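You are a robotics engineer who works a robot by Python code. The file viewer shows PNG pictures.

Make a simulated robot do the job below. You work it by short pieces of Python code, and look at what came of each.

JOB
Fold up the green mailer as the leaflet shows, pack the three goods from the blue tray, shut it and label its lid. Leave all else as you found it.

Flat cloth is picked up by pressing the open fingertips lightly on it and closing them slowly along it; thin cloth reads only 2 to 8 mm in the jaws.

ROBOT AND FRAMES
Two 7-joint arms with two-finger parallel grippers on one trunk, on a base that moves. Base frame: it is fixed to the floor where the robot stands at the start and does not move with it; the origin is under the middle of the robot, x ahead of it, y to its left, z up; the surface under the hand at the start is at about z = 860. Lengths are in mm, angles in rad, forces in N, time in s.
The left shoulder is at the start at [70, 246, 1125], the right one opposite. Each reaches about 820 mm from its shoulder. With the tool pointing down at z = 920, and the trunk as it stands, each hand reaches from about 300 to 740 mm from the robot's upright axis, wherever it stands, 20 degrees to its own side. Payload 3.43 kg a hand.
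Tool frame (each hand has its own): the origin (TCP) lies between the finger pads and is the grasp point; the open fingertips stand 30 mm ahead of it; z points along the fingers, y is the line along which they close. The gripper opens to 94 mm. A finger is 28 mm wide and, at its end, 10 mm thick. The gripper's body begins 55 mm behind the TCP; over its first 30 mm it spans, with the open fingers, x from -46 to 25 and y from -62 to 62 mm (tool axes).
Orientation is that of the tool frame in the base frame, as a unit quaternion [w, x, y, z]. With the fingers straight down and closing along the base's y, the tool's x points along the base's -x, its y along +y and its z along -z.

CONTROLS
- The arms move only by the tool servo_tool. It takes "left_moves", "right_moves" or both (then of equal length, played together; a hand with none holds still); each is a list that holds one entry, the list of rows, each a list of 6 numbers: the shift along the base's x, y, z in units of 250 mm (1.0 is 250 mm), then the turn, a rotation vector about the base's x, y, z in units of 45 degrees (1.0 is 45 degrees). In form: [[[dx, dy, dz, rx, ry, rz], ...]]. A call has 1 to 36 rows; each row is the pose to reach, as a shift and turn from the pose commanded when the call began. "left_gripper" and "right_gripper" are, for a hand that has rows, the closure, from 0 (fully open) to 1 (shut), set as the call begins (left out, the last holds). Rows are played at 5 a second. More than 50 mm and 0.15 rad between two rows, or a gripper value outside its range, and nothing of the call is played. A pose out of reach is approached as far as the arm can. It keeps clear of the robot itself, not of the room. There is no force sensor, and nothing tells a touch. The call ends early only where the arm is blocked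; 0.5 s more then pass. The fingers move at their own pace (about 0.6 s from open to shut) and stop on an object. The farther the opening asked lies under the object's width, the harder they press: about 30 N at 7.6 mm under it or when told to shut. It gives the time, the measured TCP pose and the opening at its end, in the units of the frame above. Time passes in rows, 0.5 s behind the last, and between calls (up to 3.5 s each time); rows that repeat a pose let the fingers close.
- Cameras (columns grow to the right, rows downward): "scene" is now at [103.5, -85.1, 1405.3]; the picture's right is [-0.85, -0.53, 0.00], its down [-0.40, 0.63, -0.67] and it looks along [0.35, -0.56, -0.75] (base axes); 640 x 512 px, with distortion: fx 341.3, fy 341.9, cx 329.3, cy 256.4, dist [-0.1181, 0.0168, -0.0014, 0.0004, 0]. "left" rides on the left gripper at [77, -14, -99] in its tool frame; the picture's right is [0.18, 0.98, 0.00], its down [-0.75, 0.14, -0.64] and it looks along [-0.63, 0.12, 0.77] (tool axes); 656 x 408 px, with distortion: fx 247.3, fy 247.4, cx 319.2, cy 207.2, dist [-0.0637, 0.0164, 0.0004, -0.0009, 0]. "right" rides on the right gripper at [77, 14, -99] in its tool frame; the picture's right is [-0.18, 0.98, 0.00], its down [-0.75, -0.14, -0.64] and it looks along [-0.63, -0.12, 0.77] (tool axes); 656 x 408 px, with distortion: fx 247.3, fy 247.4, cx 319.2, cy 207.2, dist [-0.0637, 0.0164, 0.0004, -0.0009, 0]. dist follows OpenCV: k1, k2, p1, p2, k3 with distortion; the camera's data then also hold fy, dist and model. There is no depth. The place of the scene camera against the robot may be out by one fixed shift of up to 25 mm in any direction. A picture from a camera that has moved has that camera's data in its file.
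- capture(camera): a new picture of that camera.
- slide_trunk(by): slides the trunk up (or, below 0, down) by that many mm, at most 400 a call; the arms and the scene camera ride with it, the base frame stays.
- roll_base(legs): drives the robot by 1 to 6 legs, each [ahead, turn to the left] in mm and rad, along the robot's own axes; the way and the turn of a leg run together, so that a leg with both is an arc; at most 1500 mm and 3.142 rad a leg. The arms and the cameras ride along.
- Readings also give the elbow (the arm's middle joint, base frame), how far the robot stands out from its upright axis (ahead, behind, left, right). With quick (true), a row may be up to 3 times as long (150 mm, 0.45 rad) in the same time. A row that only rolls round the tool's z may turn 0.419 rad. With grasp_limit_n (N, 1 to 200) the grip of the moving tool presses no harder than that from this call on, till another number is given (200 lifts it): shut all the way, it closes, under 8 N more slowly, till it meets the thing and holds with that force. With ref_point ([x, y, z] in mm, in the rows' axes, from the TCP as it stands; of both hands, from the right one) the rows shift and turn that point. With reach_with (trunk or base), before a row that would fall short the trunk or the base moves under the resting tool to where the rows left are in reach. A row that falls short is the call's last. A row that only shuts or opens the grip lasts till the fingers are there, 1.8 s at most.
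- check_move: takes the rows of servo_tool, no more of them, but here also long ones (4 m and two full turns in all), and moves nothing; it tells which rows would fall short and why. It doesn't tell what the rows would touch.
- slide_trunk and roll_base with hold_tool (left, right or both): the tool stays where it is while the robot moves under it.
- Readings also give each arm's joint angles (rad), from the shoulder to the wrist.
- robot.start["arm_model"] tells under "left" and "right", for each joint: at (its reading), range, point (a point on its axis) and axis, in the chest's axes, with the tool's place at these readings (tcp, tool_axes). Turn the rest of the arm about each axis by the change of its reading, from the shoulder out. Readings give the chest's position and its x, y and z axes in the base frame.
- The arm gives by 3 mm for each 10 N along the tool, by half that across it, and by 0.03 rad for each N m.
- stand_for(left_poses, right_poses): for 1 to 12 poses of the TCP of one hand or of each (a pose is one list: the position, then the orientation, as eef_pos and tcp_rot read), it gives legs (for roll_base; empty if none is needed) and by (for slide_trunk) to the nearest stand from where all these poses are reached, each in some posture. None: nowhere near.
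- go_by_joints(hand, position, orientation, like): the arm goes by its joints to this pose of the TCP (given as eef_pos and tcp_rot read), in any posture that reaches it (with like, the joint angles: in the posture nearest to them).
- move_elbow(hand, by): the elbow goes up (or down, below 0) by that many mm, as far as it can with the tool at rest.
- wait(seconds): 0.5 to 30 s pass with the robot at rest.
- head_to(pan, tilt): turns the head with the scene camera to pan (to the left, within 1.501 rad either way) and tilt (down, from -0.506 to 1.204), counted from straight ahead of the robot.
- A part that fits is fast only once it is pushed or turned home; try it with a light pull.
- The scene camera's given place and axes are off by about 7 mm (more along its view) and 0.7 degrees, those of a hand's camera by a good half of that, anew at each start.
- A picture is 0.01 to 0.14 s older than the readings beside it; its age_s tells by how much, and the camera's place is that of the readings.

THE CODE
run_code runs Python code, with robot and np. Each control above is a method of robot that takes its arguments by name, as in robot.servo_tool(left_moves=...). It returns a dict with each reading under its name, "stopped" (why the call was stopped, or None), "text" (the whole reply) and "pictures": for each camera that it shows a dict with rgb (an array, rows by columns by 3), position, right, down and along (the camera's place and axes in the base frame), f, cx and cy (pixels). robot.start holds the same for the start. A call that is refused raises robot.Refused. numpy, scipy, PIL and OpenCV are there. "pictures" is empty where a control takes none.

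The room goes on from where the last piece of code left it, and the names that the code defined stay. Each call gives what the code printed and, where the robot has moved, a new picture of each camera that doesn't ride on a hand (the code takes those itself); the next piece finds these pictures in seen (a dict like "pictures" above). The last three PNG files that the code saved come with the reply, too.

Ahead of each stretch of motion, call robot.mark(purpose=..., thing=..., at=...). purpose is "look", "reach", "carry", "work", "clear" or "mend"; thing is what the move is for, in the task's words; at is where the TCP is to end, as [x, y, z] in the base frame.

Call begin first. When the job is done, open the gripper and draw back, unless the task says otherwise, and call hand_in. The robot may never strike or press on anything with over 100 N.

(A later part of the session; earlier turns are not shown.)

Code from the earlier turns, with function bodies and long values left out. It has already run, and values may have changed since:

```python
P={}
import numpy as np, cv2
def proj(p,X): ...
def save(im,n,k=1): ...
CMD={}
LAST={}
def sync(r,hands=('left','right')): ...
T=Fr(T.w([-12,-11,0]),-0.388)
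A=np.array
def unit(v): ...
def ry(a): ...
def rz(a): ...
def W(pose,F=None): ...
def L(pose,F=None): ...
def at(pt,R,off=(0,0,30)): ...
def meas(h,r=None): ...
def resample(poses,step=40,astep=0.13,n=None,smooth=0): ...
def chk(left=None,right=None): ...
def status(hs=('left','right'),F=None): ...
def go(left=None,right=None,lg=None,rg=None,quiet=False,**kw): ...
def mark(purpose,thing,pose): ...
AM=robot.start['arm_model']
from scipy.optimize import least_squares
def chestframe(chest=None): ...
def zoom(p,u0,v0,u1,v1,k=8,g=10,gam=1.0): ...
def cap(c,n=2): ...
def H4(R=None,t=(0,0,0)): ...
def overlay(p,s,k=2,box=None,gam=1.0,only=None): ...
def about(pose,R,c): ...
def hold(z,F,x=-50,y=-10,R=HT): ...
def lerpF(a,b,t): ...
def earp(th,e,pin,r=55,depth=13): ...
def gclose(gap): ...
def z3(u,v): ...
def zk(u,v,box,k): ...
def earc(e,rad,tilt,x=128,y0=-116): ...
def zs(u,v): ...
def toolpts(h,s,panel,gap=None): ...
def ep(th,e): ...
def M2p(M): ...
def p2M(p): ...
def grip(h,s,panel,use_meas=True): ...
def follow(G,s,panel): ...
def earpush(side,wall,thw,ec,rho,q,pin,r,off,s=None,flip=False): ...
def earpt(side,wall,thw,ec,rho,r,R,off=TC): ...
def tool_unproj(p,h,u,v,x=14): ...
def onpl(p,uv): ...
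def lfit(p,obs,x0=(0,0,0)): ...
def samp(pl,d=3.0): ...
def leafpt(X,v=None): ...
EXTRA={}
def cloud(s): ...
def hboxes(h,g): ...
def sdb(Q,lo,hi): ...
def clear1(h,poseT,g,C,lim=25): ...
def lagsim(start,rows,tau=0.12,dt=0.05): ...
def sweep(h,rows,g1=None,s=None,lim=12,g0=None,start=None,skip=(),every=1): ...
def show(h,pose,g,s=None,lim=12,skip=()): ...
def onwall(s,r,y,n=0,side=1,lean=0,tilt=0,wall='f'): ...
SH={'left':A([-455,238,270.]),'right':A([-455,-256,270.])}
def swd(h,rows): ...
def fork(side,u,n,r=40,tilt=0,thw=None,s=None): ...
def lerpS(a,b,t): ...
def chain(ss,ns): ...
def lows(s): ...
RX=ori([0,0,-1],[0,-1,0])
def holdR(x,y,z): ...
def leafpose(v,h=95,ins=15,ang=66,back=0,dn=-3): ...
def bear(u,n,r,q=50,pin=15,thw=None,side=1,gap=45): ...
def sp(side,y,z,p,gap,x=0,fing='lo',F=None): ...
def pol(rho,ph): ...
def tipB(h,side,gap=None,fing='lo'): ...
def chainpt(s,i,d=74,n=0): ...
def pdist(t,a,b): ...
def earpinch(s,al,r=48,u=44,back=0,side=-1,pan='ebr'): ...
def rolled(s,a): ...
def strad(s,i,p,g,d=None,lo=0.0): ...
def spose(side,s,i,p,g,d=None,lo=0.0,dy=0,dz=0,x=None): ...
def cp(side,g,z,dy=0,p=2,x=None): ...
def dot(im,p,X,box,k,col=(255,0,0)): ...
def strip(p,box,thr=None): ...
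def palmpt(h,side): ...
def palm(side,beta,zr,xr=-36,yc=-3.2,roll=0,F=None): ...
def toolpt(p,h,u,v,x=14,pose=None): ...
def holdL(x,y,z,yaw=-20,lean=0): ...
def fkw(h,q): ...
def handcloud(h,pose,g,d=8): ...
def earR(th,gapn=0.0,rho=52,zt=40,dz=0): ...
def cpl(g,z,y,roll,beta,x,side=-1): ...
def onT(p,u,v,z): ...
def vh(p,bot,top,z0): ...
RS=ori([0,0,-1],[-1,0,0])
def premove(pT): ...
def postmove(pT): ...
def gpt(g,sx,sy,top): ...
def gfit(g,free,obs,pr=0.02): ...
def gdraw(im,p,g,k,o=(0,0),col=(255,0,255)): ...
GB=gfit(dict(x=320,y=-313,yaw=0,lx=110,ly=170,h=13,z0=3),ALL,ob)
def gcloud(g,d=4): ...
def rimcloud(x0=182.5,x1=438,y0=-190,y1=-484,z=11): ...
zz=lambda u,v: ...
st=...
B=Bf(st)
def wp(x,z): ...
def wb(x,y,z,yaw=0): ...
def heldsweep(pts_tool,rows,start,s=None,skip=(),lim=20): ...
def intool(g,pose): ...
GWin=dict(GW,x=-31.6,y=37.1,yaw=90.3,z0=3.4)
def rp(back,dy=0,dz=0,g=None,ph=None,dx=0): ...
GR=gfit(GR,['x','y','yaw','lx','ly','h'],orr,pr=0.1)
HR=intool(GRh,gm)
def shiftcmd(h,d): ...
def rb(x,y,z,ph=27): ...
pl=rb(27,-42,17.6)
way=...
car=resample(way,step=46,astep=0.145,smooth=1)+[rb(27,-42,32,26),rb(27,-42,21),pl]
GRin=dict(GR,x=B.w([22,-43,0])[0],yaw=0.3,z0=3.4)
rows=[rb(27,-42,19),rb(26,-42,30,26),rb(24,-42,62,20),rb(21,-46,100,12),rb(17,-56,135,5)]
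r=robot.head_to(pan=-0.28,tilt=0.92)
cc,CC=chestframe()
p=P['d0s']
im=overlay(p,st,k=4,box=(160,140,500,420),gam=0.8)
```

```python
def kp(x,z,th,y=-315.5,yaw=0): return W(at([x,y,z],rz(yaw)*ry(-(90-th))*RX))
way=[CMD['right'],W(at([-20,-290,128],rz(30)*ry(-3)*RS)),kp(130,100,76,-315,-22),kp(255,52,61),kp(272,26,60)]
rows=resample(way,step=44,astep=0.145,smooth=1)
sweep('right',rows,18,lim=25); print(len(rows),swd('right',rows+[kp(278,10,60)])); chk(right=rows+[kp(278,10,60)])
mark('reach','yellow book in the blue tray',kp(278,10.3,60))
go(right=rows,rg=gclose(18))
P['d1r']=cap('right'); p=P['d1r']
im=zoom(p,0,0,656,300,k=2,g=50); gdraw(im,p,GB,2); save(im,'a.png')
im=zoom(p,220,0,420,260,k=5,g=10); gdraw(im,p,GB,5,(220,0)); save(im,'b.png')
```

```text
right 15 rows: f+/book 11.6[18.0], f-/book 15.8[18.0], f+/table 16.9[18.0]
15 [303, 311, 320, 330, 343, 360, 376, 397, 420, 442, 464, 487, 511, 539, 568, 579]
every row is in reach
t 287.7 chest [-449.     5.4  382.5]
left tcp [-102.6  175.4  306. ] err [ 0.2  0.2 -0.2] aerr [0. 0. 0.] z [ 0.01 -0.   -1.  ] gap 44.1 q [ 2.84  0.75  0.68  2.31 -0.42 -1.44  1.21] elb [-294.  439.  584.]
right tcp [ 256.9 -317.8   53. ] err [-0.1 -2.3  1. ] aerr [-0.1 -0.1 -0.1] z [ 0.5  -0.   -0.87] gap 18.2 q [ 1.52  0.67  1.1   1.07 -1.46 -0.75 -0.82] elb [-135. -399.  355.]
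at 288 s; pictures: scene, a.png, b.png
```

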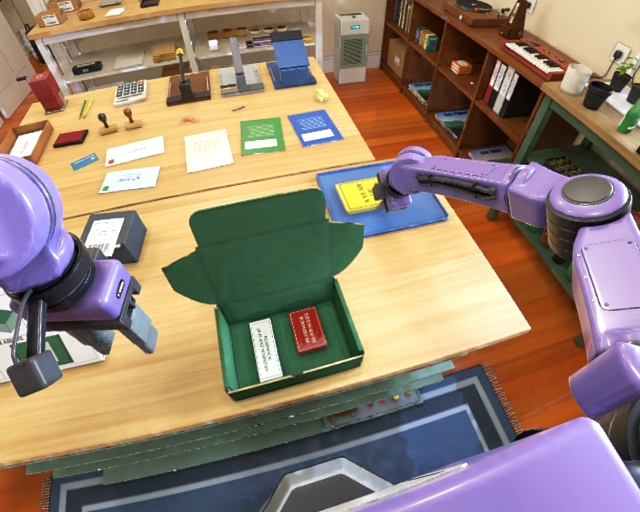

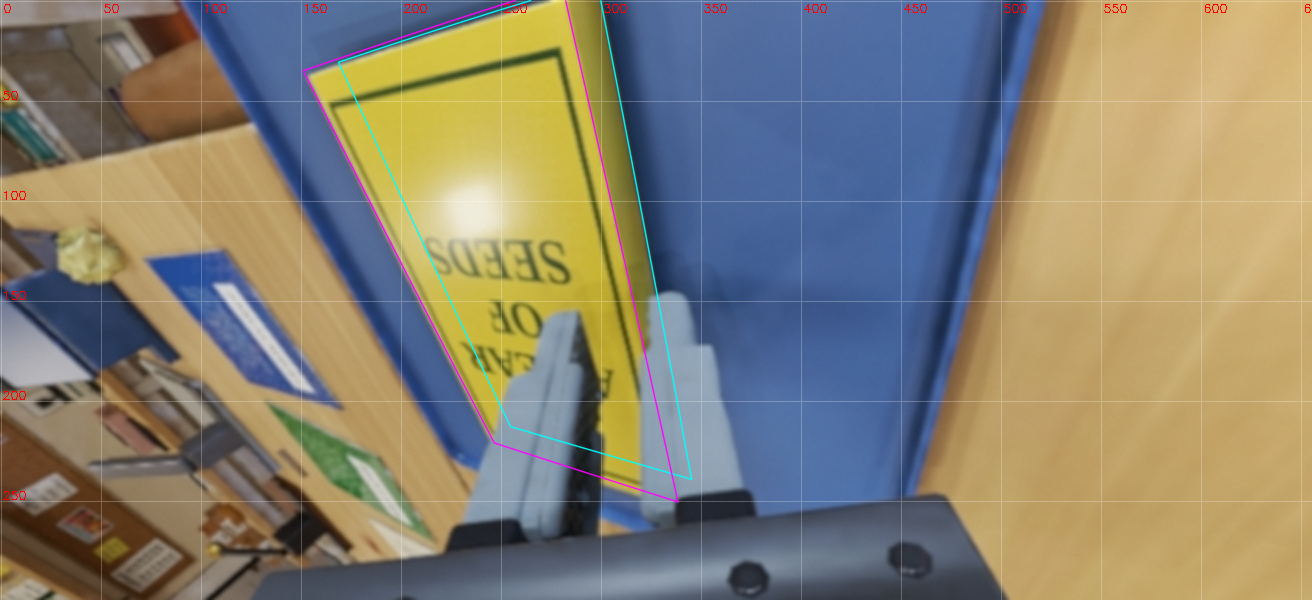

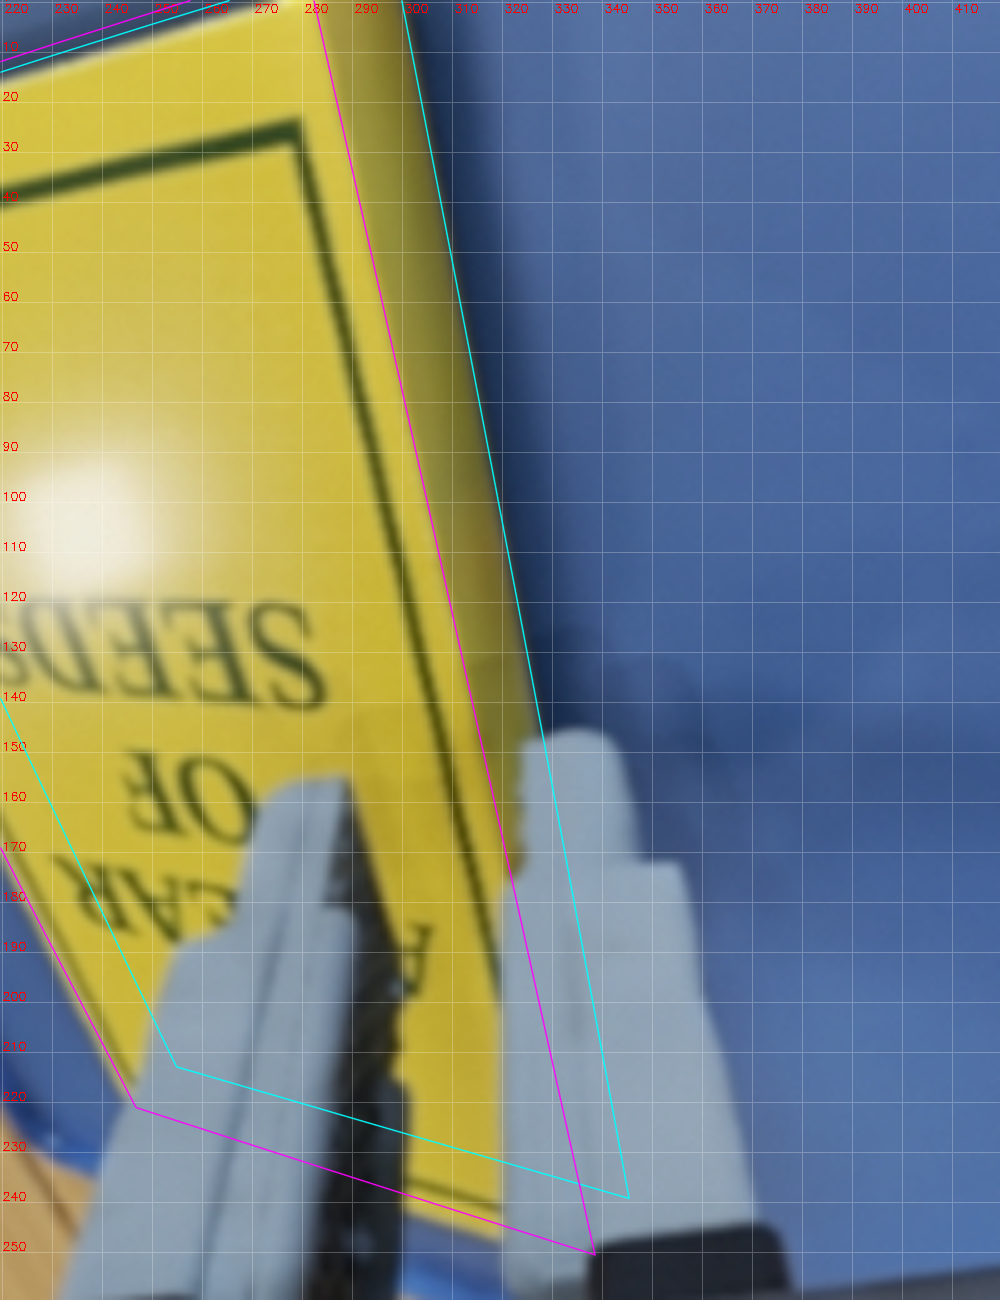

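```python
p=P['d1r']
save(zoom(p,140,0,320,70,k=7,g=10),'a.png')
ob=[(p,(1,-1,1),(153.3,37.3),1),(p,(1,1,1),(246,219),.3)]
def linefit(g,free,pts,lines):
    def f(v):
        t=dict(g); t.update(zip(free,v)); o=[(proj(p_,T.w(gpt(t,*c)))-uv)*w for p_,c,uv,w in pts]
        for p_,a,b,uvs in lines:
            Z=proj(p_,T.w(np.linspace(gpt(t,*a),gpt(t,*b),120)))
            Z=Z[np.isfinite(Z).all(1)]
            for uv in uvs:
                i=min(np.argmin(np.linalg.norm(Z-uv,axis=1)),len(Z)-2); d=unit(Z[i+1]-Z[i]); e=A(uv)-Z[i]; o.append([d[0]*e[1]-d[1]*e[0]])
        return np.r_[np.concatenate(o),0.03*(v-[g[k] for k in free])]
    r=least_squares(f,[float(g[k]) for k in free],diff_step=1e-4); t=dict(g); t.update(zip(free,map(float,r.x)))
    print({k:round(t[k],1) for k in free},'res',r.fun[:-len(free)].round(1)); return t
ln=[(p,(-1,-1.2,1),(-1,1,1),[(284,4),(297,68),(312,136)]),(p,(-1,-1.2,0),(-1,1,0),[(302,4),(313,68),(324,130)]),(p,(1,-1,1),(-1,-1,1),[(220,17.5),(270,2.5)]),(p,(1,1,1),(-1,1,1),[(301,242),(319,247.5)]),(p,(1,-1,1),(1,1,1),[(220,171),(244,216)])]
g1=linefit(GB,['x','y','yaw','z0','h'],ob[:1],ln)
g2=linefit(GB,['x','y','yaw','ly','lx','h'],ob[:1],ln)
print('rim',[onT(p,*q,12).round(1) for q in ((521,2),(490,120),(462,235))],[onT(p,*q,12).round(1) for q in ((512,2),(484,120),(456,235))])
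print('tip from picture',[tuple(toolpt(p,'right',*q)) for q in ((324,148),(289,155),(334,145.5))])
```

```text
{'x': 327.3, 'y': -313.4, 'yaw': -0.4, 'z0': 3.7, 'h': 13.4} res [-1.2  0.5 -0.2  0.8  0.6 -0.7  0.2  0.6  0.2 -0.6  1.1  0.7 -0.4 -0.9]
{'x': 327.4, 'y': -312.4, 'yaw': -0.5, 'ly': 172.2, 'lx': 108.6, 'h': 13.8} res [-0.2 -0.2 -0.6  0.4  0.2 -0.6  0.2  0.5  0.4 -0.5  0.3 -0.2  0.4 -0.3]
rim [array([ 186.7, -383.4,   12. ]), array([ 187.5, -345.6,   12. ]), array([ 186.9, -277.4,   12. ])] [array([ 189.1, -383.7,   12. ]), array([ 189.6, -345.4,   12. ]), array([ 189.9, -276.3,   12. ])]
tip from picture [(np.float64(14.0), np.float64(10.6), np.float64(27.3)), (np.float64(14.0), np.float64(-8.9), np.float64(26.3)), (np.float64(14.0), np.float64(16.2), np.float64(28.2))]
at 288 s; pictures: a.png
```

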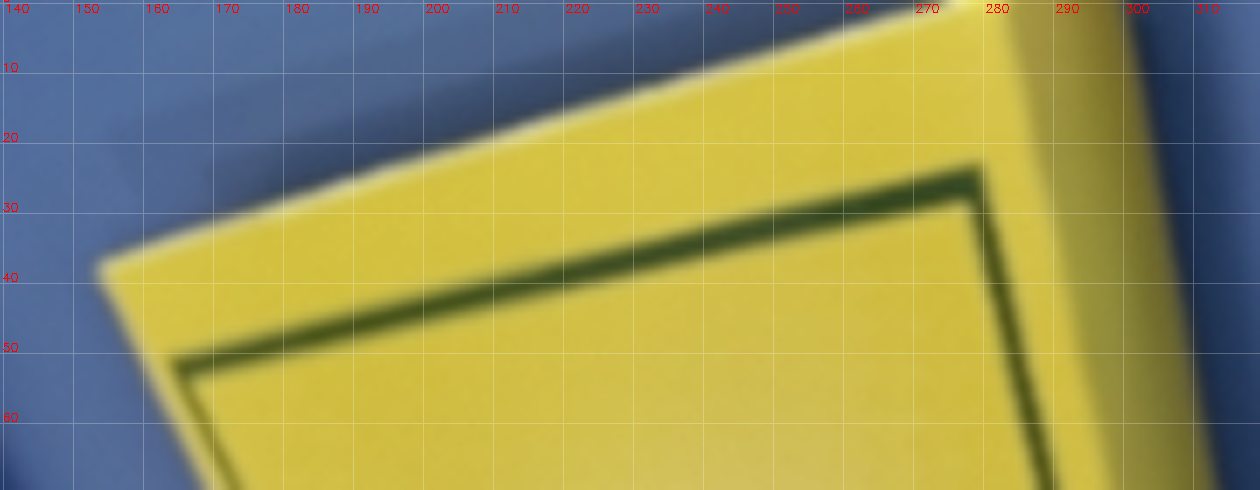

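```python
GB=g1; shiftcmd('right',[0,-2.2,0.8]); YB=-313.4
go(right=[kp(277,16,60,YB),kp(278.3,10.3,60,YB)],quiet=True)
def tips(h='right'):
    m=L(meas(h)); g=LAST[h+'_finger_gap']; return [(m[0]+m[1].apply([0,s*g/2,30])).round(1) for s in (1,-1)],g
print(tips()); status(('right',)); P['d2r']=cap('right')
go(right=[kp(278.3,10.3,60,YB)]*2,rg=1.0,grasp_limit_n=18); print(tips())
P['d3r']=cap('right')
save(np.hstack([zoom(P[k],240,70,380,230,k=5,g=10) for k in ('d2r','d3r')]),'a.png')
```

```text
([array([ 271.4, -313.2,    8.6]), array([ 286.7, -313.2,   17.6])], 17.7)
right tcp [ 263.9 -313.    39. ] err [0.6 0.4 2.7] aerr [-0.2 -0.3 -0.2] z [ 0.5  -0.   -0.86] gap 17.7 q [ 1.48  0.61  1.1   0.98 -1.43 -0.72 -0.85] elb [-124. -387.  343.]
t 290.3 chest [-449.1    5.4  381.6]
left tcp [-101.7  175.5  306.4] err [1.2 0.3 0.2] aerr [0. 0. 0.] z [ 0.01 -0.   -1.  ] gap 44.1 q [ 2.84  0.75  0.68  2.31 -0.42 -1.44  1.21] elb [-294.  435.  582.]
right tcp [ 264.3 -311.6   40.2] err [1.  1.8 3.9] aerr [ 0.  -0.7 -0.1] z [ 0.51 -0.   -0.86] gap 0.1 q [ 1.49  0.62  1.1   0.99 -1.44 -0.71 -0.84] elb [-128. -384.  345.]
([array([ 279.6, -311.6,   14.4]), array([ 279.7, -311.6,   14.4])], 0.1)
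at 290 s; pictures: scene, a.png
```

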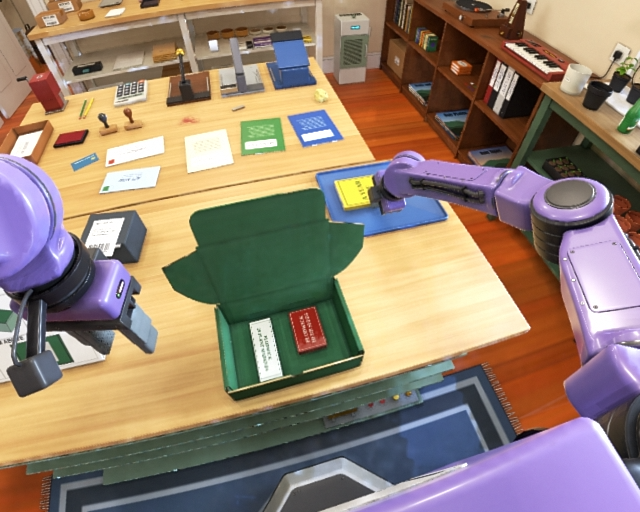

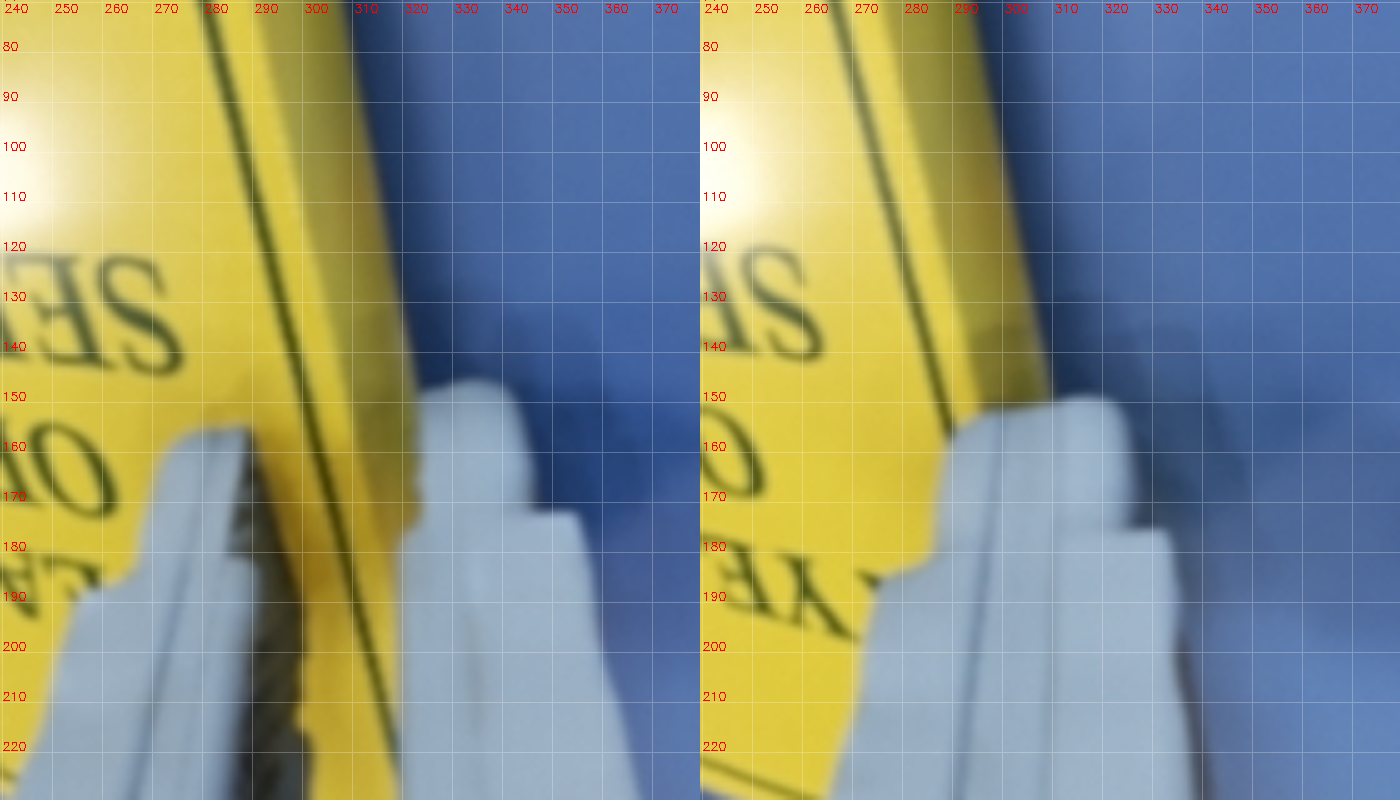

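```python
save(np.vstack([zoom(P[k],0,0,656,270,k=2,g=20) for k in ('d2r','d3r')]),'a.png')
def edge_u(p,v,u0,u1,ch=2):
    row=p['rgb'][v-1:v+2,u0:u1].astype(float).mean(0); s=row[:,2]-row[:,0]; d=np.abs(np.diff(s)); i=int(np.argmax(d)); w=d[max(i-2,0):i+3]; return u0+0.5+float((np.arange(max(i-2,0),max(i-2,0)+len(w))*w).sum()/w.sum())
for k in ('d1r','d2r','d3r'):
    p=P[k]; print(k,'rim outer',[onT(p,edge_u(p,v,470,600),v,11).round(1)[:2] for v in (20,60,120)],'spine foot',[onT(p,edge_u(p,v,285,335),v,3.5).round(1)[:2] for v in (20,60,110)],T.l(p['position']).round(1))
```

```text
d1r rim outer [array([ 186.6, -378.7]), array([ 186.7, -367.1]), array([ 186.8, -345.2])] spine foot [array([ 272. , -388.9]), array([ 272.3, -371.2]), array([ 272.5, -344.6])] [ 192.1 -393.4  125.4]
d2r rim outer [array([ 188.6, -373.5]), array([ 188.7, -363.7]), array([ 189. , -345.1])] spine foot [array([ 274.4, -383.7]), array([ 274.5, -367.8]), array([ 275. , -343.8])] [ 199.8 -387.3  111.9]
d3r rim outer [array([ 188.7, -373.2]), array([ 188.9, -363.5]), array([ 189.3, -345. ])] spine foot [array([ 282.5, -384.6]), array([ 284.5, -368.3]), array([ 285.2, -343.3])] [ 200.1 -387.   112.2]
at 290 s; pictures: a.png
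```

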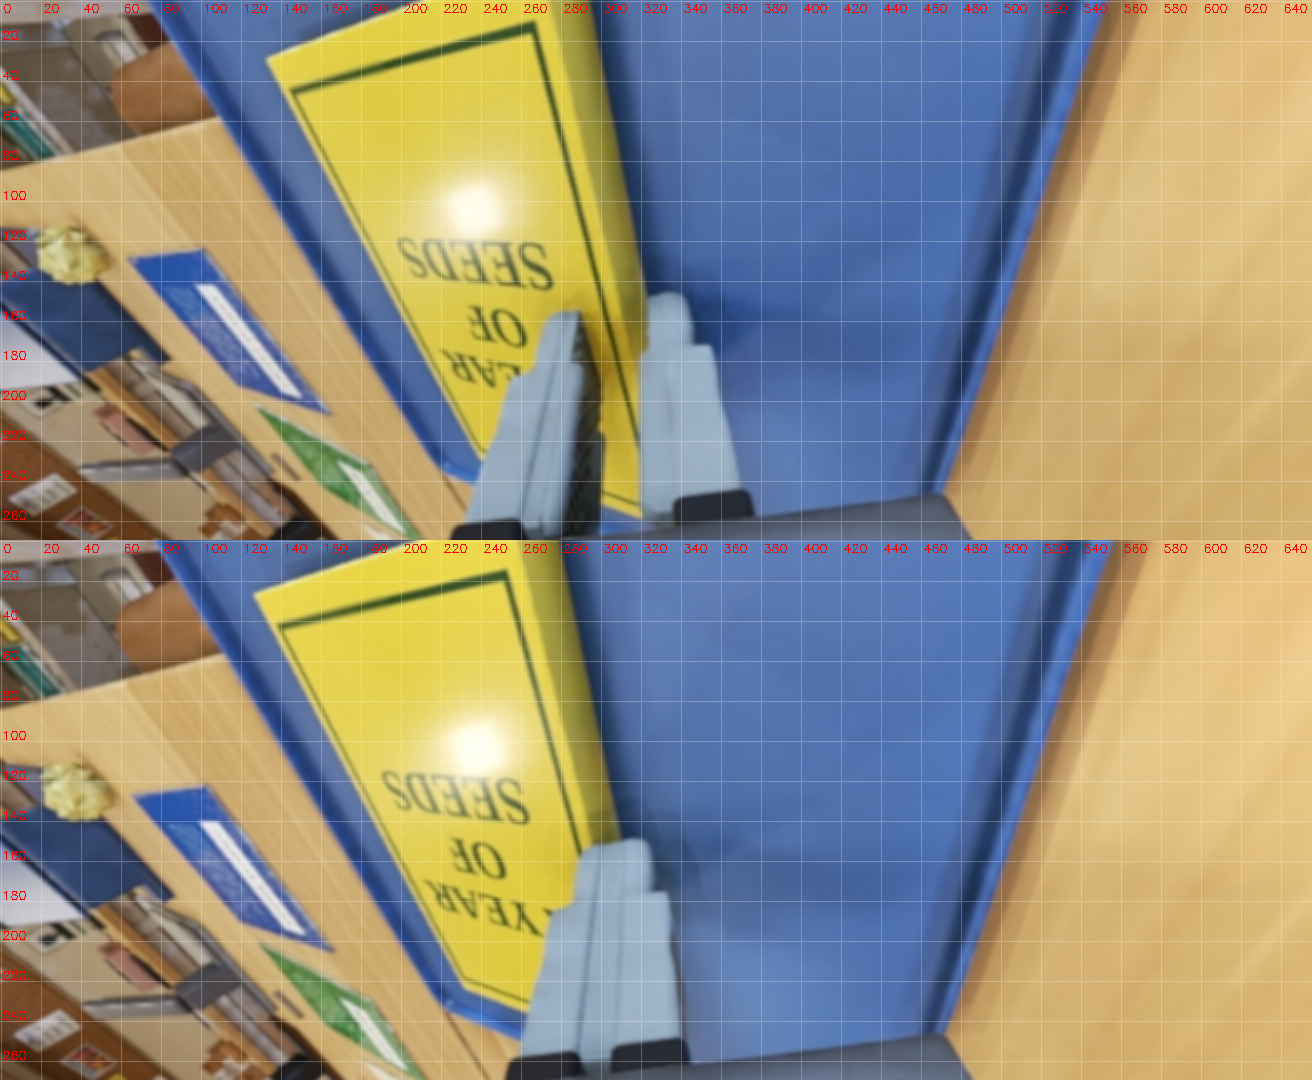

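```python
GB['x']=339; EXTRA['book']=gcloud(GB)
rows=[kp(279,21,59,YB),kp(296,30,57,YB),kp(318,27,54,YB)]
chk(right=rows+[kp(318,18,54,YB)])
mark('mend','yellow book in the blue tray',rows[-1])
go(right=rows,rg=1.0,grasp_limit_n=200); print(tips())
P['d4r']=cap('right')
p=P['d4r']; print('rim outer',[onT(p,edge_u(p,v,470,655),v,11).round(1)[:2] for v in (60,120)],'spine foot',[onT(p,edge_u(p,v,330,420),v,3.5).round(1)[:2] for v in (20,60,110)])
im=zoom(p,0,0,656,300,k=2,g=50); gdraw(im,p,GB,2); save(im,'a.png')
```

```text
every row is in reach
t 291.5 chest [-449.     4.9  382.7]
left tcp [-100.9  176.1  306.3] err [2.  0.9 0.1] aerr [0. 0. 0.] z [ 0.01 -0.   -1.  ] gap 44.1 q [ 2.84  0.75  0.68  2.31 -0.42 -1.45  1.21] elb [-294.  435.  582.]
right tcp [ 299.5 -310.5   48.7] err [-0.9  2.9 -2.6] aerr [-0.2 -0.  -0.1] z [ 0.59 -0.   -0.81] gap 0.1 q [ 1.45  0.52  1.12  0.8  -1.42 -0.62 -0.95] elb [-118. -357.  330.]
([array([ 317.1, -310.6,   24.4]), array([ 317.2, -310.6,   24.5])], 0.1)
rim outer [array([ 227.4, -361.9]), array([ 213.7, -344.6])] spine foot [array([ 297.7, -378.5]), array([ 296. , -362.8]), array([ 296.6, -339.3])]
at 292 s; pictures: scene, a.png
```

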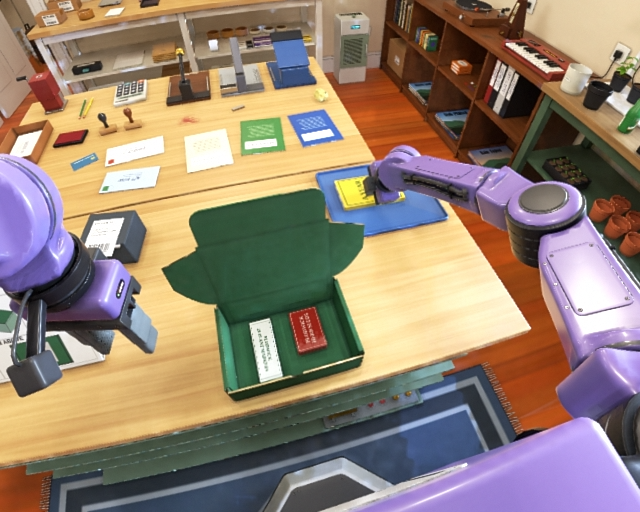

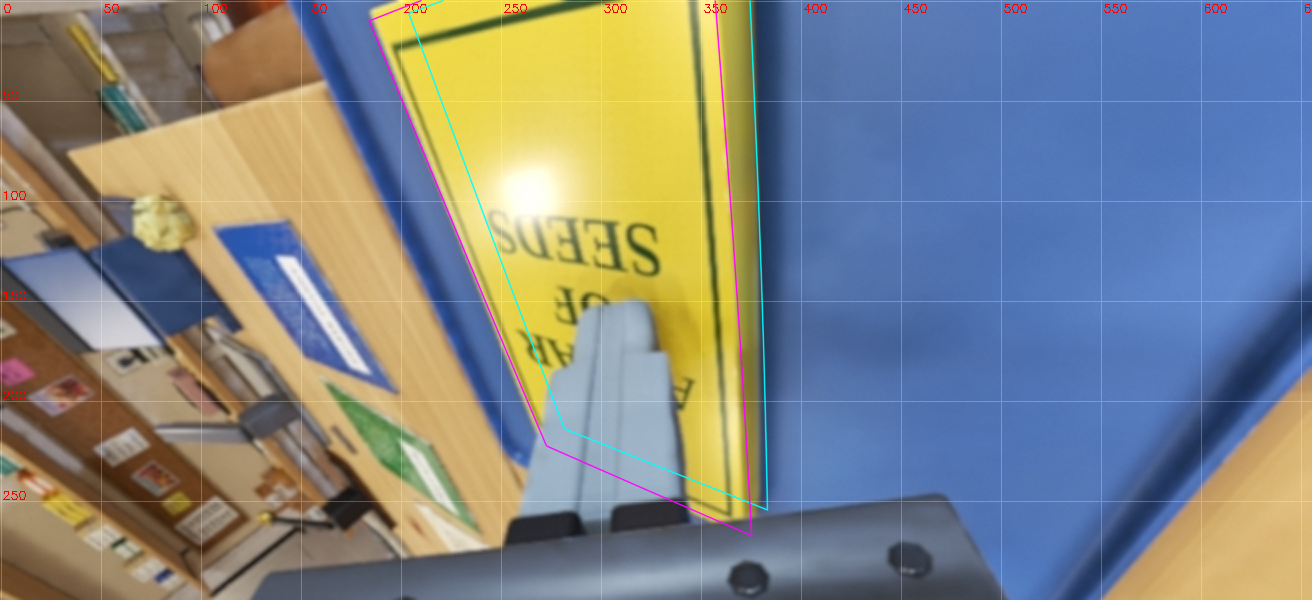

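```python
def recmd(p,h,m=None,c=None):
    m=m or meas(h); c=c or CMD[h]; D=c[1]*m[1].inv(); q=dict(p)
    q['position']=c[0]+D.apply(A(p['position'])-m[0])
    for k in ('right','down','along'): q[k]=D.apply(A(p[k]))
    return q
def capc(h): return recmd(cap(h),h)
p=P['d4c']=recmd(P['d4r'],'right')
def yedge(p,pts,horiz=True,w=7):
    o=[]
    for u,v in pts:
        u=int(round(u)); v=int(round(v)); im=p['rgb'].astype(float); s=(im[...,0]+im[...,1])/2-im[...,2]
        seg=s[v-1:v+2,u-w:u+w+1].mean(0) if horiz else s[v-w:v+w+1,u-1:u+2].mean(1)
        d=np.abs(np.diff(seg)); i=int(np.argmax(d)); j=np.arange(max(i-2,0),min(i+3,len(d))); c=(j*d[j]).sum()/d[j].sum()+0.5-w
        o.append((u+c,v) if horiz else (u,v+c))
    return o
ln=[(p,(-1,-1.2,0),(-1,1,0),yedge(p,[(375,20),(378,100),(382,200)])),(p,(1,-1,1),(1,1,1),yedge(p,[(193,30),(222,100),(255,180)])),(p,(-1,-1.2,1),(-1,1,1),[(358,5),(365,120),(371,230)]),(p,(1,1,1),(-1,1,1),yedge(p,[(352,253),(365,259)],False,5))]
g1=linefit(GB,['x','y','yaw','z0'],[(p,(1,-1,1),(184.5,5.5),1)],ln)
print('rim',[onT(p,*q,12).round(1) for q in ((552,298),(600,243),(652,187))])
```

```text
{'x': 341.7, 'y': -316.7, 'yaw': -1.6, 'z0': 5.0} res [-0.5  0.1 -0.5 -0.5  0.6 -0.3  0.5  0.9  0.7  0.2 -0.7  1.2 -1.4]
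rim [array([ 189.7, -257.3,   12. ]), array([ 189.4, -300. ,   12. ]), array([ 188.9, -327.4,   12. ])]
at 292 s; pictures: none, as the robot has not moved
```

```python
GB=g1; YB=-316.5
mark('work','yellow book: draw it nearer in the tray',kp(240,20,54,YB))
go(right=[kp(318,20,54,YB),kp(316,20,54,YB),kp(303,20,54,YB),kp(288,20,54,YB)]); 
p=P['d5r']=capc('right')
im=zoom(p,0,0,656,300,k=2,g=50); gdraw(im,p,dict(GB,x=GB['x']-30),2); save(im,'a.png')
print('rim outer',[onT(p,edge_u(p,v,440,655),v,12).round(1)[:2] for v in (150,190,230)])
```

```text
t 293.0 chest [-449.6    6.5  382.9]
left tcp [-102.7  176.1  307. ] err [0.2 0.9 0.8] aerr [-0.1  0.1 -0. ] z [ 0.01 -0.   -1.  ] gap 44.1 q [ 2.84  0.75  0.68  2.31 -0.42 -1.44  1.21] elb [-293.  439.  584.]
right tcp [ 272.1 -311.7   47.7] err [1.8 4.8 3.4] aerr [-0.1 -1.1 -0.4] z [ 0.6  -0.01 -0.8 ] gap 0.1 q [ 1.5   0.64  1.06  1.04 -1.63 -0.58 -0.72] elb [-131. -388.  346.]
rim outer [array([ 187.2, -344.2]), array([ 187.4, -327.7]), array([ 187.5, -306.2])]
at 293 s; pictures: scene, a.png
```

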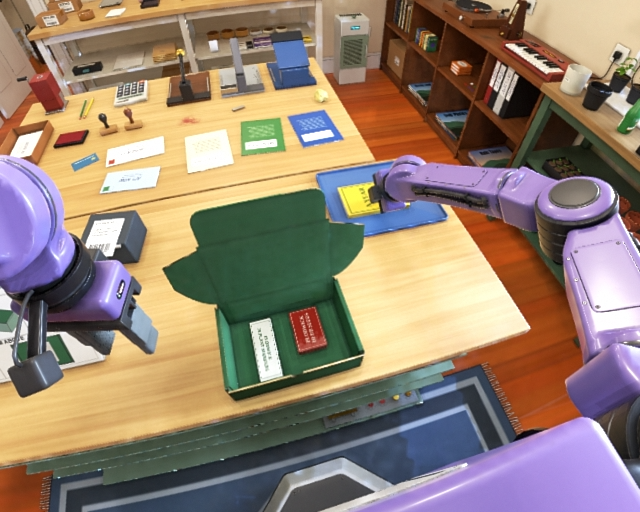

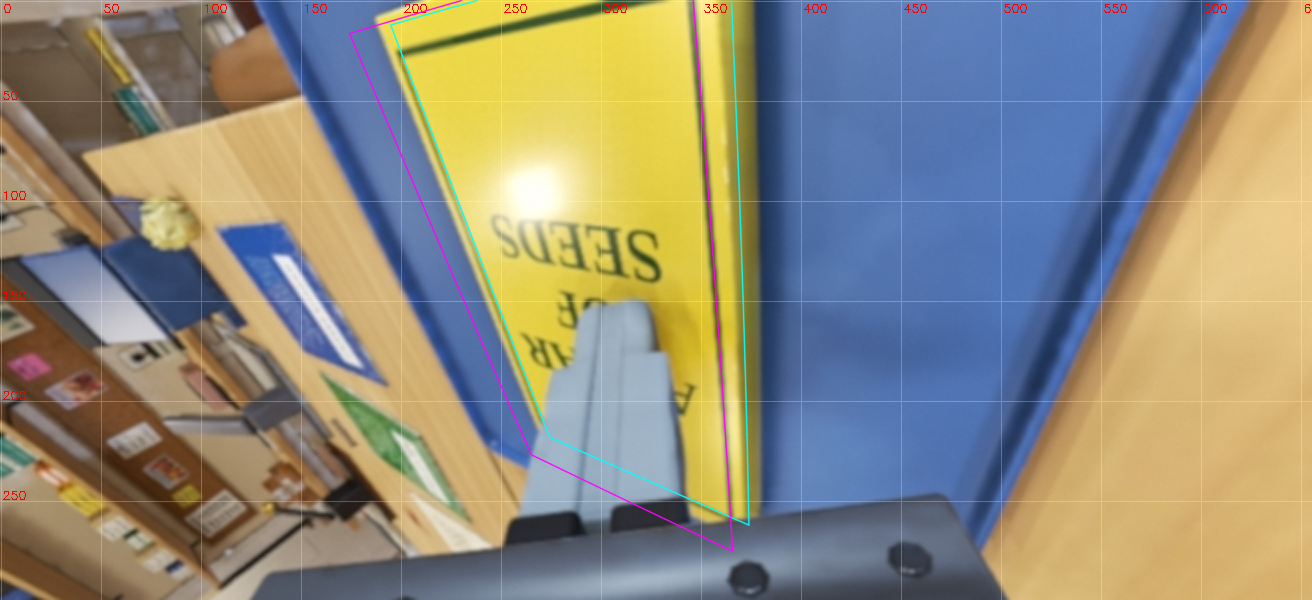

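```python
go(right=[kp(274,20.3,54,YB),kp(256,20.3,54,YB),kp(243,20.3,54,YB),kp(240,20.5,54,YB),kp(240,27,54,YB),kp(243,42,61,YB),kp(246,50,68,YB)])
p=P['d6r']=capc('right')
im=zoom(p,0,0,656,300,k=2,g=50); gdraw(im,p,dict(GB,x=GB['x']-77),2); save(im,'a.png')
print('rim outer',[onT(p,edge_u(p,v,400,655),v,12).round(1)[:2] for v in (30,100,170)])
def lg_(al,xs=209.5,g=88,zl=8.3,press=0,dx=0,th0=None):
    ph=np.degrees(np.arcsin(9.9/g)); R=ry(-ph)*RX
    pose=at([xs,YB,zl-press],R,(0,g/2,30)); piv=A([xs+110,YB,4.6-press]); D=ry(al)
    return W((piv+D.apply(pose[0]-piv)+[dx,0,0],D*pose[1]))
print(swd('right',[lg_(0),lg_(5),lg_(12,dx=-30)])); chk(right=[lg_(0),lg_(5),lg_(12,dx=-30)])
```

```text
t 294.9 chest [-448.3    5.4  381.7]
left tcp [-101.8  176.3  305.8] err [ 1.1  1.1 -0.4] aerr [0. 0. 0.] z [ 0.01 -0.   -1.  ] gap 44.1 q [ 2.84  0.75  0.68  2.31 -0.42 -1.45  1.21] elb [-295.  434.  584.]
right tcp [ 236.1 -315.2   75.9] err [ 1.3  1.3 -1.9] aerr [ 0.3 -0.   0.2] z [ 0.38  0.01 -0.93] gap 0.1 q [ 1.61  0.68  1.06  1.11 -1.24 -0.94 -0.85] elb [-134. -399.  373.]
rim outer [array([ 186.6, -372.4]), array([ 187.3, -340.1]), array([ 188.3, -295. ])]
[628, 646, 644]
right hand would fall short: row 1, 2, 3 (row 1: the arm is stretched; short by 4.0 mm and 0.017 rad; no clear posture reaches the last pose from here; it does with the base 100.0 mm ahead and 0.0 to the left; it does with the tool turned by [-0.192, -0.489, 0.0] rad about the base axes; with reach_with the robot looks for a place from which the rows are in reach)
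at 295 s; pictures: scene, a.png
```

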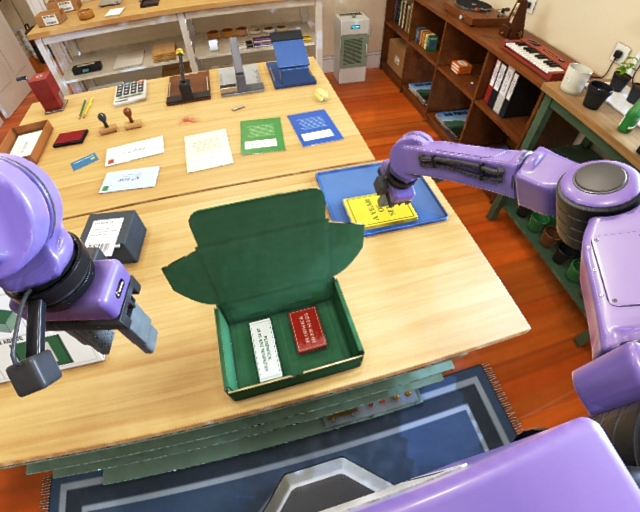

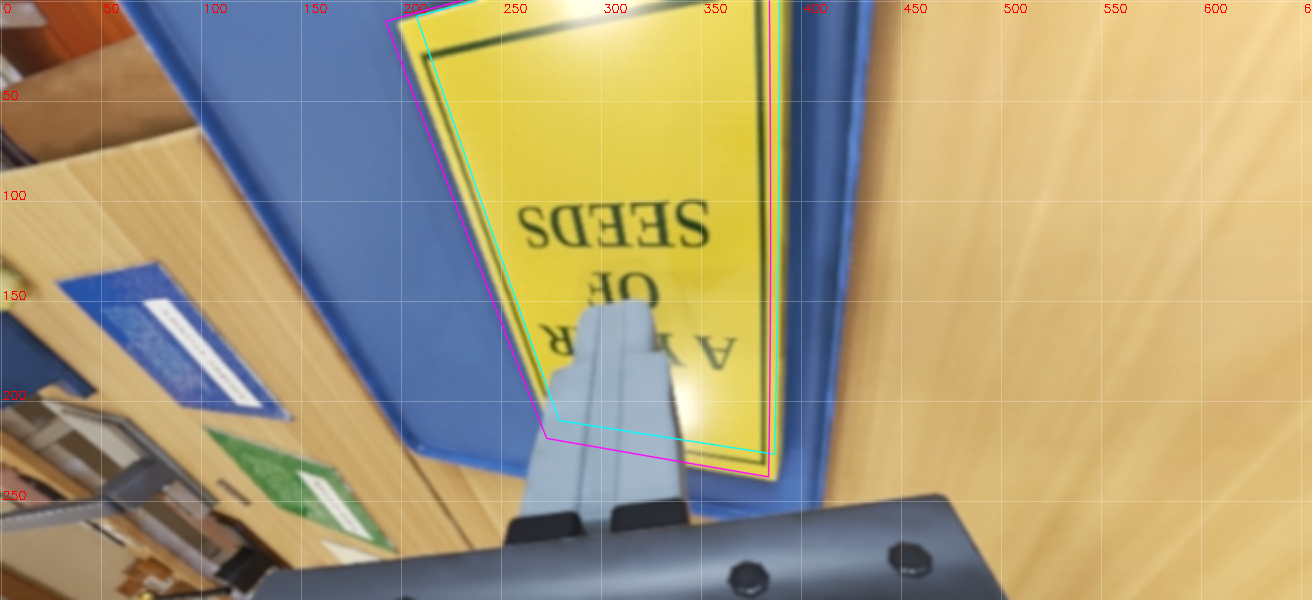

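```python
mark('reach','yellow book in the blue tray',lg_(0))
keep=CMD['right']
r=robot.roll_base(legs=[[0,float(np.radians(14))]],hold_tool='right'); LAST.update(r); print(r['stopped'],r['robot x, y, heading'],r['time_s']); status()
sync(r)
cc,CC=chestframe()
for h in SH: SH[h]=T.l(CC@A(AM[h]['point'][1])+cc)
print(SH)
p=P['d7r']=cap('right')
ln=[(p,(-1,-1.2,0),(-1,1,0),yedge(p,[(395,20),(394,100),(390,200)],w=10)),(p,(1,-1,1),(1,1,1),yedge(p,[(205,30),(230,100),(263,180)],w=10)),(p,(1,1,1),(-1,1,1),yedge(p,[(352,234),(378,238)],False,8)),(p,(1,-1,1),(-1,-1,1),yedge(p,[(215,8)],False,7))]
g1=linefit(dict(GB,x=261),['x','y','yaw','z0'],[],ln)
im=zoom(p,0,0,656,300,k=2,g=50); gdraw(im,p,g1,2); save(im,'a.png')
print('rim outer',[onT(p,edge_u(p,v,400,655),v,12).round(1)[:2] for v in (30,100,170)])
save(zoom(p,360,0,470,260,k=4,g=10,gam=0.7),'b.png')
```

```text
None [-51.3, -424.2, -0.134] 298.0
left tcp [-152.7  255.1  306.1] err [-49.8  79.9  -0.1] aerr [-0.2  0.2 14. ] z [ 0.01 -0.   -1.  ] gap 44.1 q [ 2.84  0.74  0.68  2.31 -0.42 -1.44  1.2 ] elb [-403.  459.  587.]
right tcp [ 235.8 -315.7   76.1] err [ 1.   0.8 -1.7] aerr [ 0.2 -0.1  0. ] z [ 0.38  0.   -0.93] gap 0.1 q [ 1.77  1.14  0.92  1.42 -1.4  -0.92 -0.72] elb [-121. -426.  386.]
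{'left': array([-441.69861911,  261.78775293,  377.39135393]), 'right': array([-319.26442932, -215.35439482,  377.39471323])}
{'x': 263.7, 'y': -313.3, 'yaw': -2.0, 'z0': 2.3} res [ 0.9  0.8 -0.6 -0.8 -0.7 -0.9  1.3  0.8 -0.7]
rim outer [array([ 188.3, -371.7]), array([ 188.8, -339.8]), array([ 189.6, -295.1])]
at 298 s; pictures: scene, a.png, b.png
```

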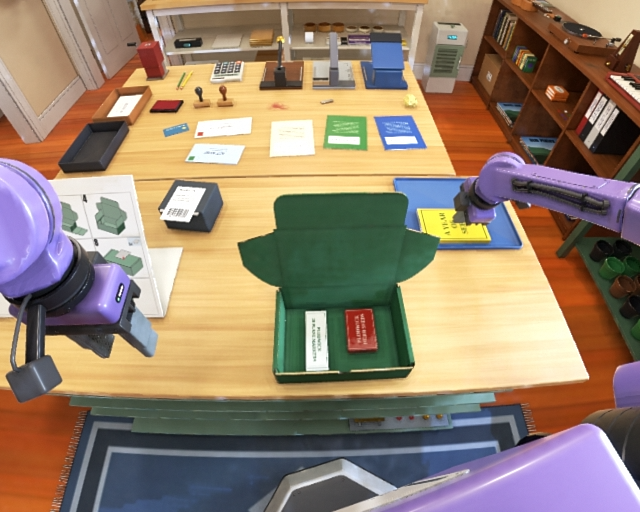

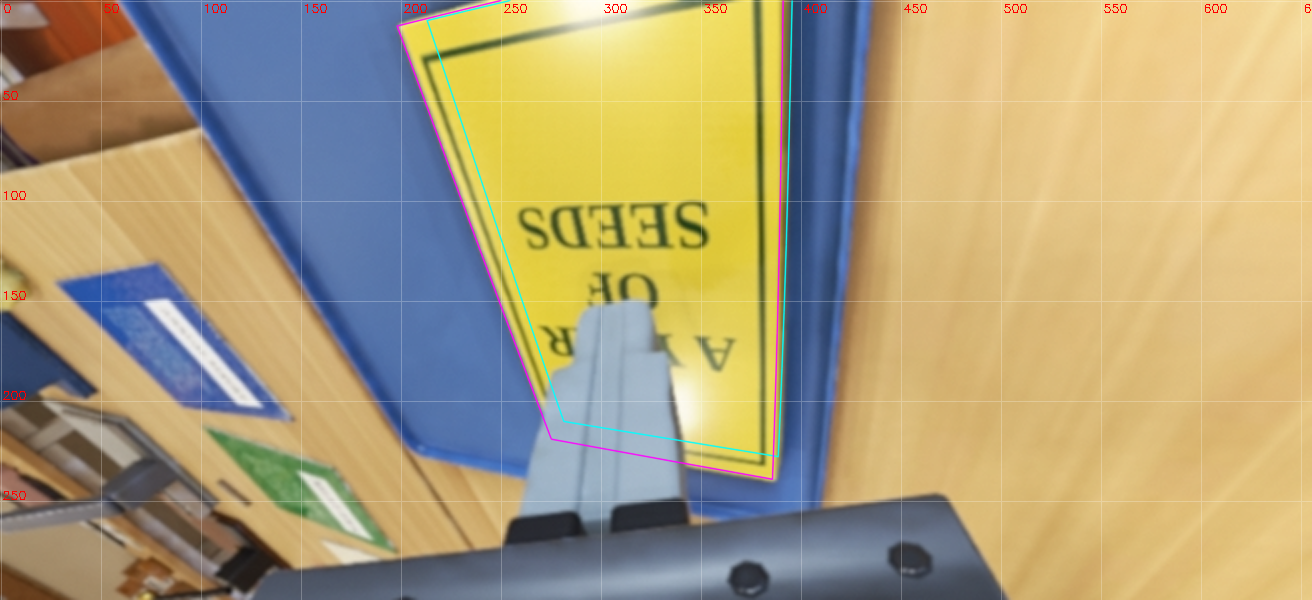

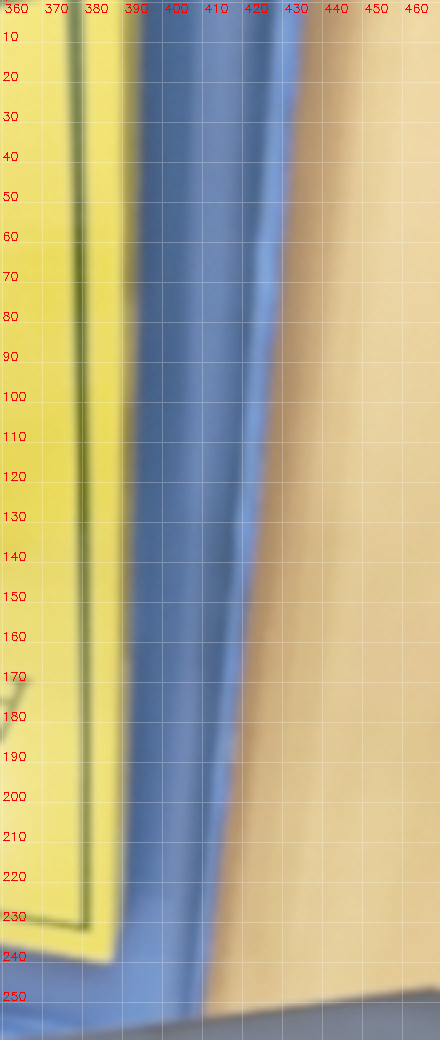

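```python
GB=g1; EXTRA['book']=gcloud(GB); EXTRA['rim']=rimcloud(191,447,-192,-487,12)
FBk=H4(rz(GB['yaw']),(GB['x']-55,GB['y'],GB['z0']))   # origin: middle of the spine's bottom edge
def lg_(al,dx=0,dz=0,g=92,ph=5.0,x0=-2.0):
    pose=at([x0,0,13.4-g*np.sin(np.radians(ph))-1.0+dz],ry(-ph)*RX,(0,g/2,30)); piv=A([110,0,dz]); D=ry(al)
    return W(M2p(FBk@p2M((piv+D.apply(pose[0]-piv)+[dx,0,0],D*pose[1]))))
rows=resample([CMD['right'],lg_(0,dz=22)],step=20,astep=0.11)+[lg_(0,dz=8),lg_(0,dz=0),lg_(0,dz=-4.5)]
sweep('right',rows[:-1],92,lim=10); print(swd('right',rows+[lg_(6),lg_(9,-3),lg_(13,-30)])); chk(right=rows+[lg_(6),lg_(9,-3),lg_(13,-30)])
go(right=rows,rg=gclose(92)); print(tips()); P['d8r']=cap('right')
go(right=[lg_(0,dz=-4.5)]*2,rg=gclose(82)); print(tips()); P['d9r']=cap('right')
save(np.vstack([zoom(P[k],100,40,560,270,k=3,g=10) for k in ('d8r','d9r')]),'a.png')
```

```text
right 5 rows: f-/book 0.2[8.0], f+/book 2.1[6.5], f+/rim 2.7[8.0], f+/table 5.9[8.0]
[530, 552, 575, 578, 580, 581, 601, 610, 599]
every row is in reach
t 299.7 chest [-450.7    6.3  383.1]
left tcp [-152.9  253.3  311. ] err [-0.2 -1.8  4.9] aerr [ 0.  -0.1  0. ] z [ 0.01 -0.   -1.  ] gap 44.1 q [ 2.85  0.74  0.68  2.3  -0.4  -1.45  1.2 ] elb [-404.  459.  588.]
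right tcp [ 249.4 -313.7   42.7] err [-0.5  1.   6.7] aerr [-0.1 -0.2 -0.1] z [ 0.09 -0.01 -1.  ] gap 92.6 q [ 1.59  0.86  0.97  0.95 -0.89 -1.2  -0.94] elb [ -67. -364.  367.]
([array([ 206. , -312.2,    8.6]), array([ 298.2, -315.5,   17.1])], 92.6)
t 300.4 chest [-451.     6.4  383. ]
left tcp [-153.1  253.4  311. ] err [-0.4 -1.7  4.9] aerr [ 0.  -0.1  0. ] z [ 0.01 -0.   -1.  ] gap 44.1 q [ 2.85  0.74  0.68  2.3  -0.4  -1.45  1.2 ] elb [-404.  459.  588.]
right tcp [ 249.4 -313.2   43.1] err [-0.5  1.5  7.1] aerr [-0.1 -0.4 -0.2] z [ 0.09 -0.   -1.  ] gap 82.7 q [ 1.59  0.86  0.97  0.96 -0.89 -1.2  -0.94] elb [ -67. -364.  367.]
([array([ 211.1, -311.8,    9.3]), array([ 293.4, -315. ,   17.1])], 82.7)
at 300 s; pictures: scene, a.png
```

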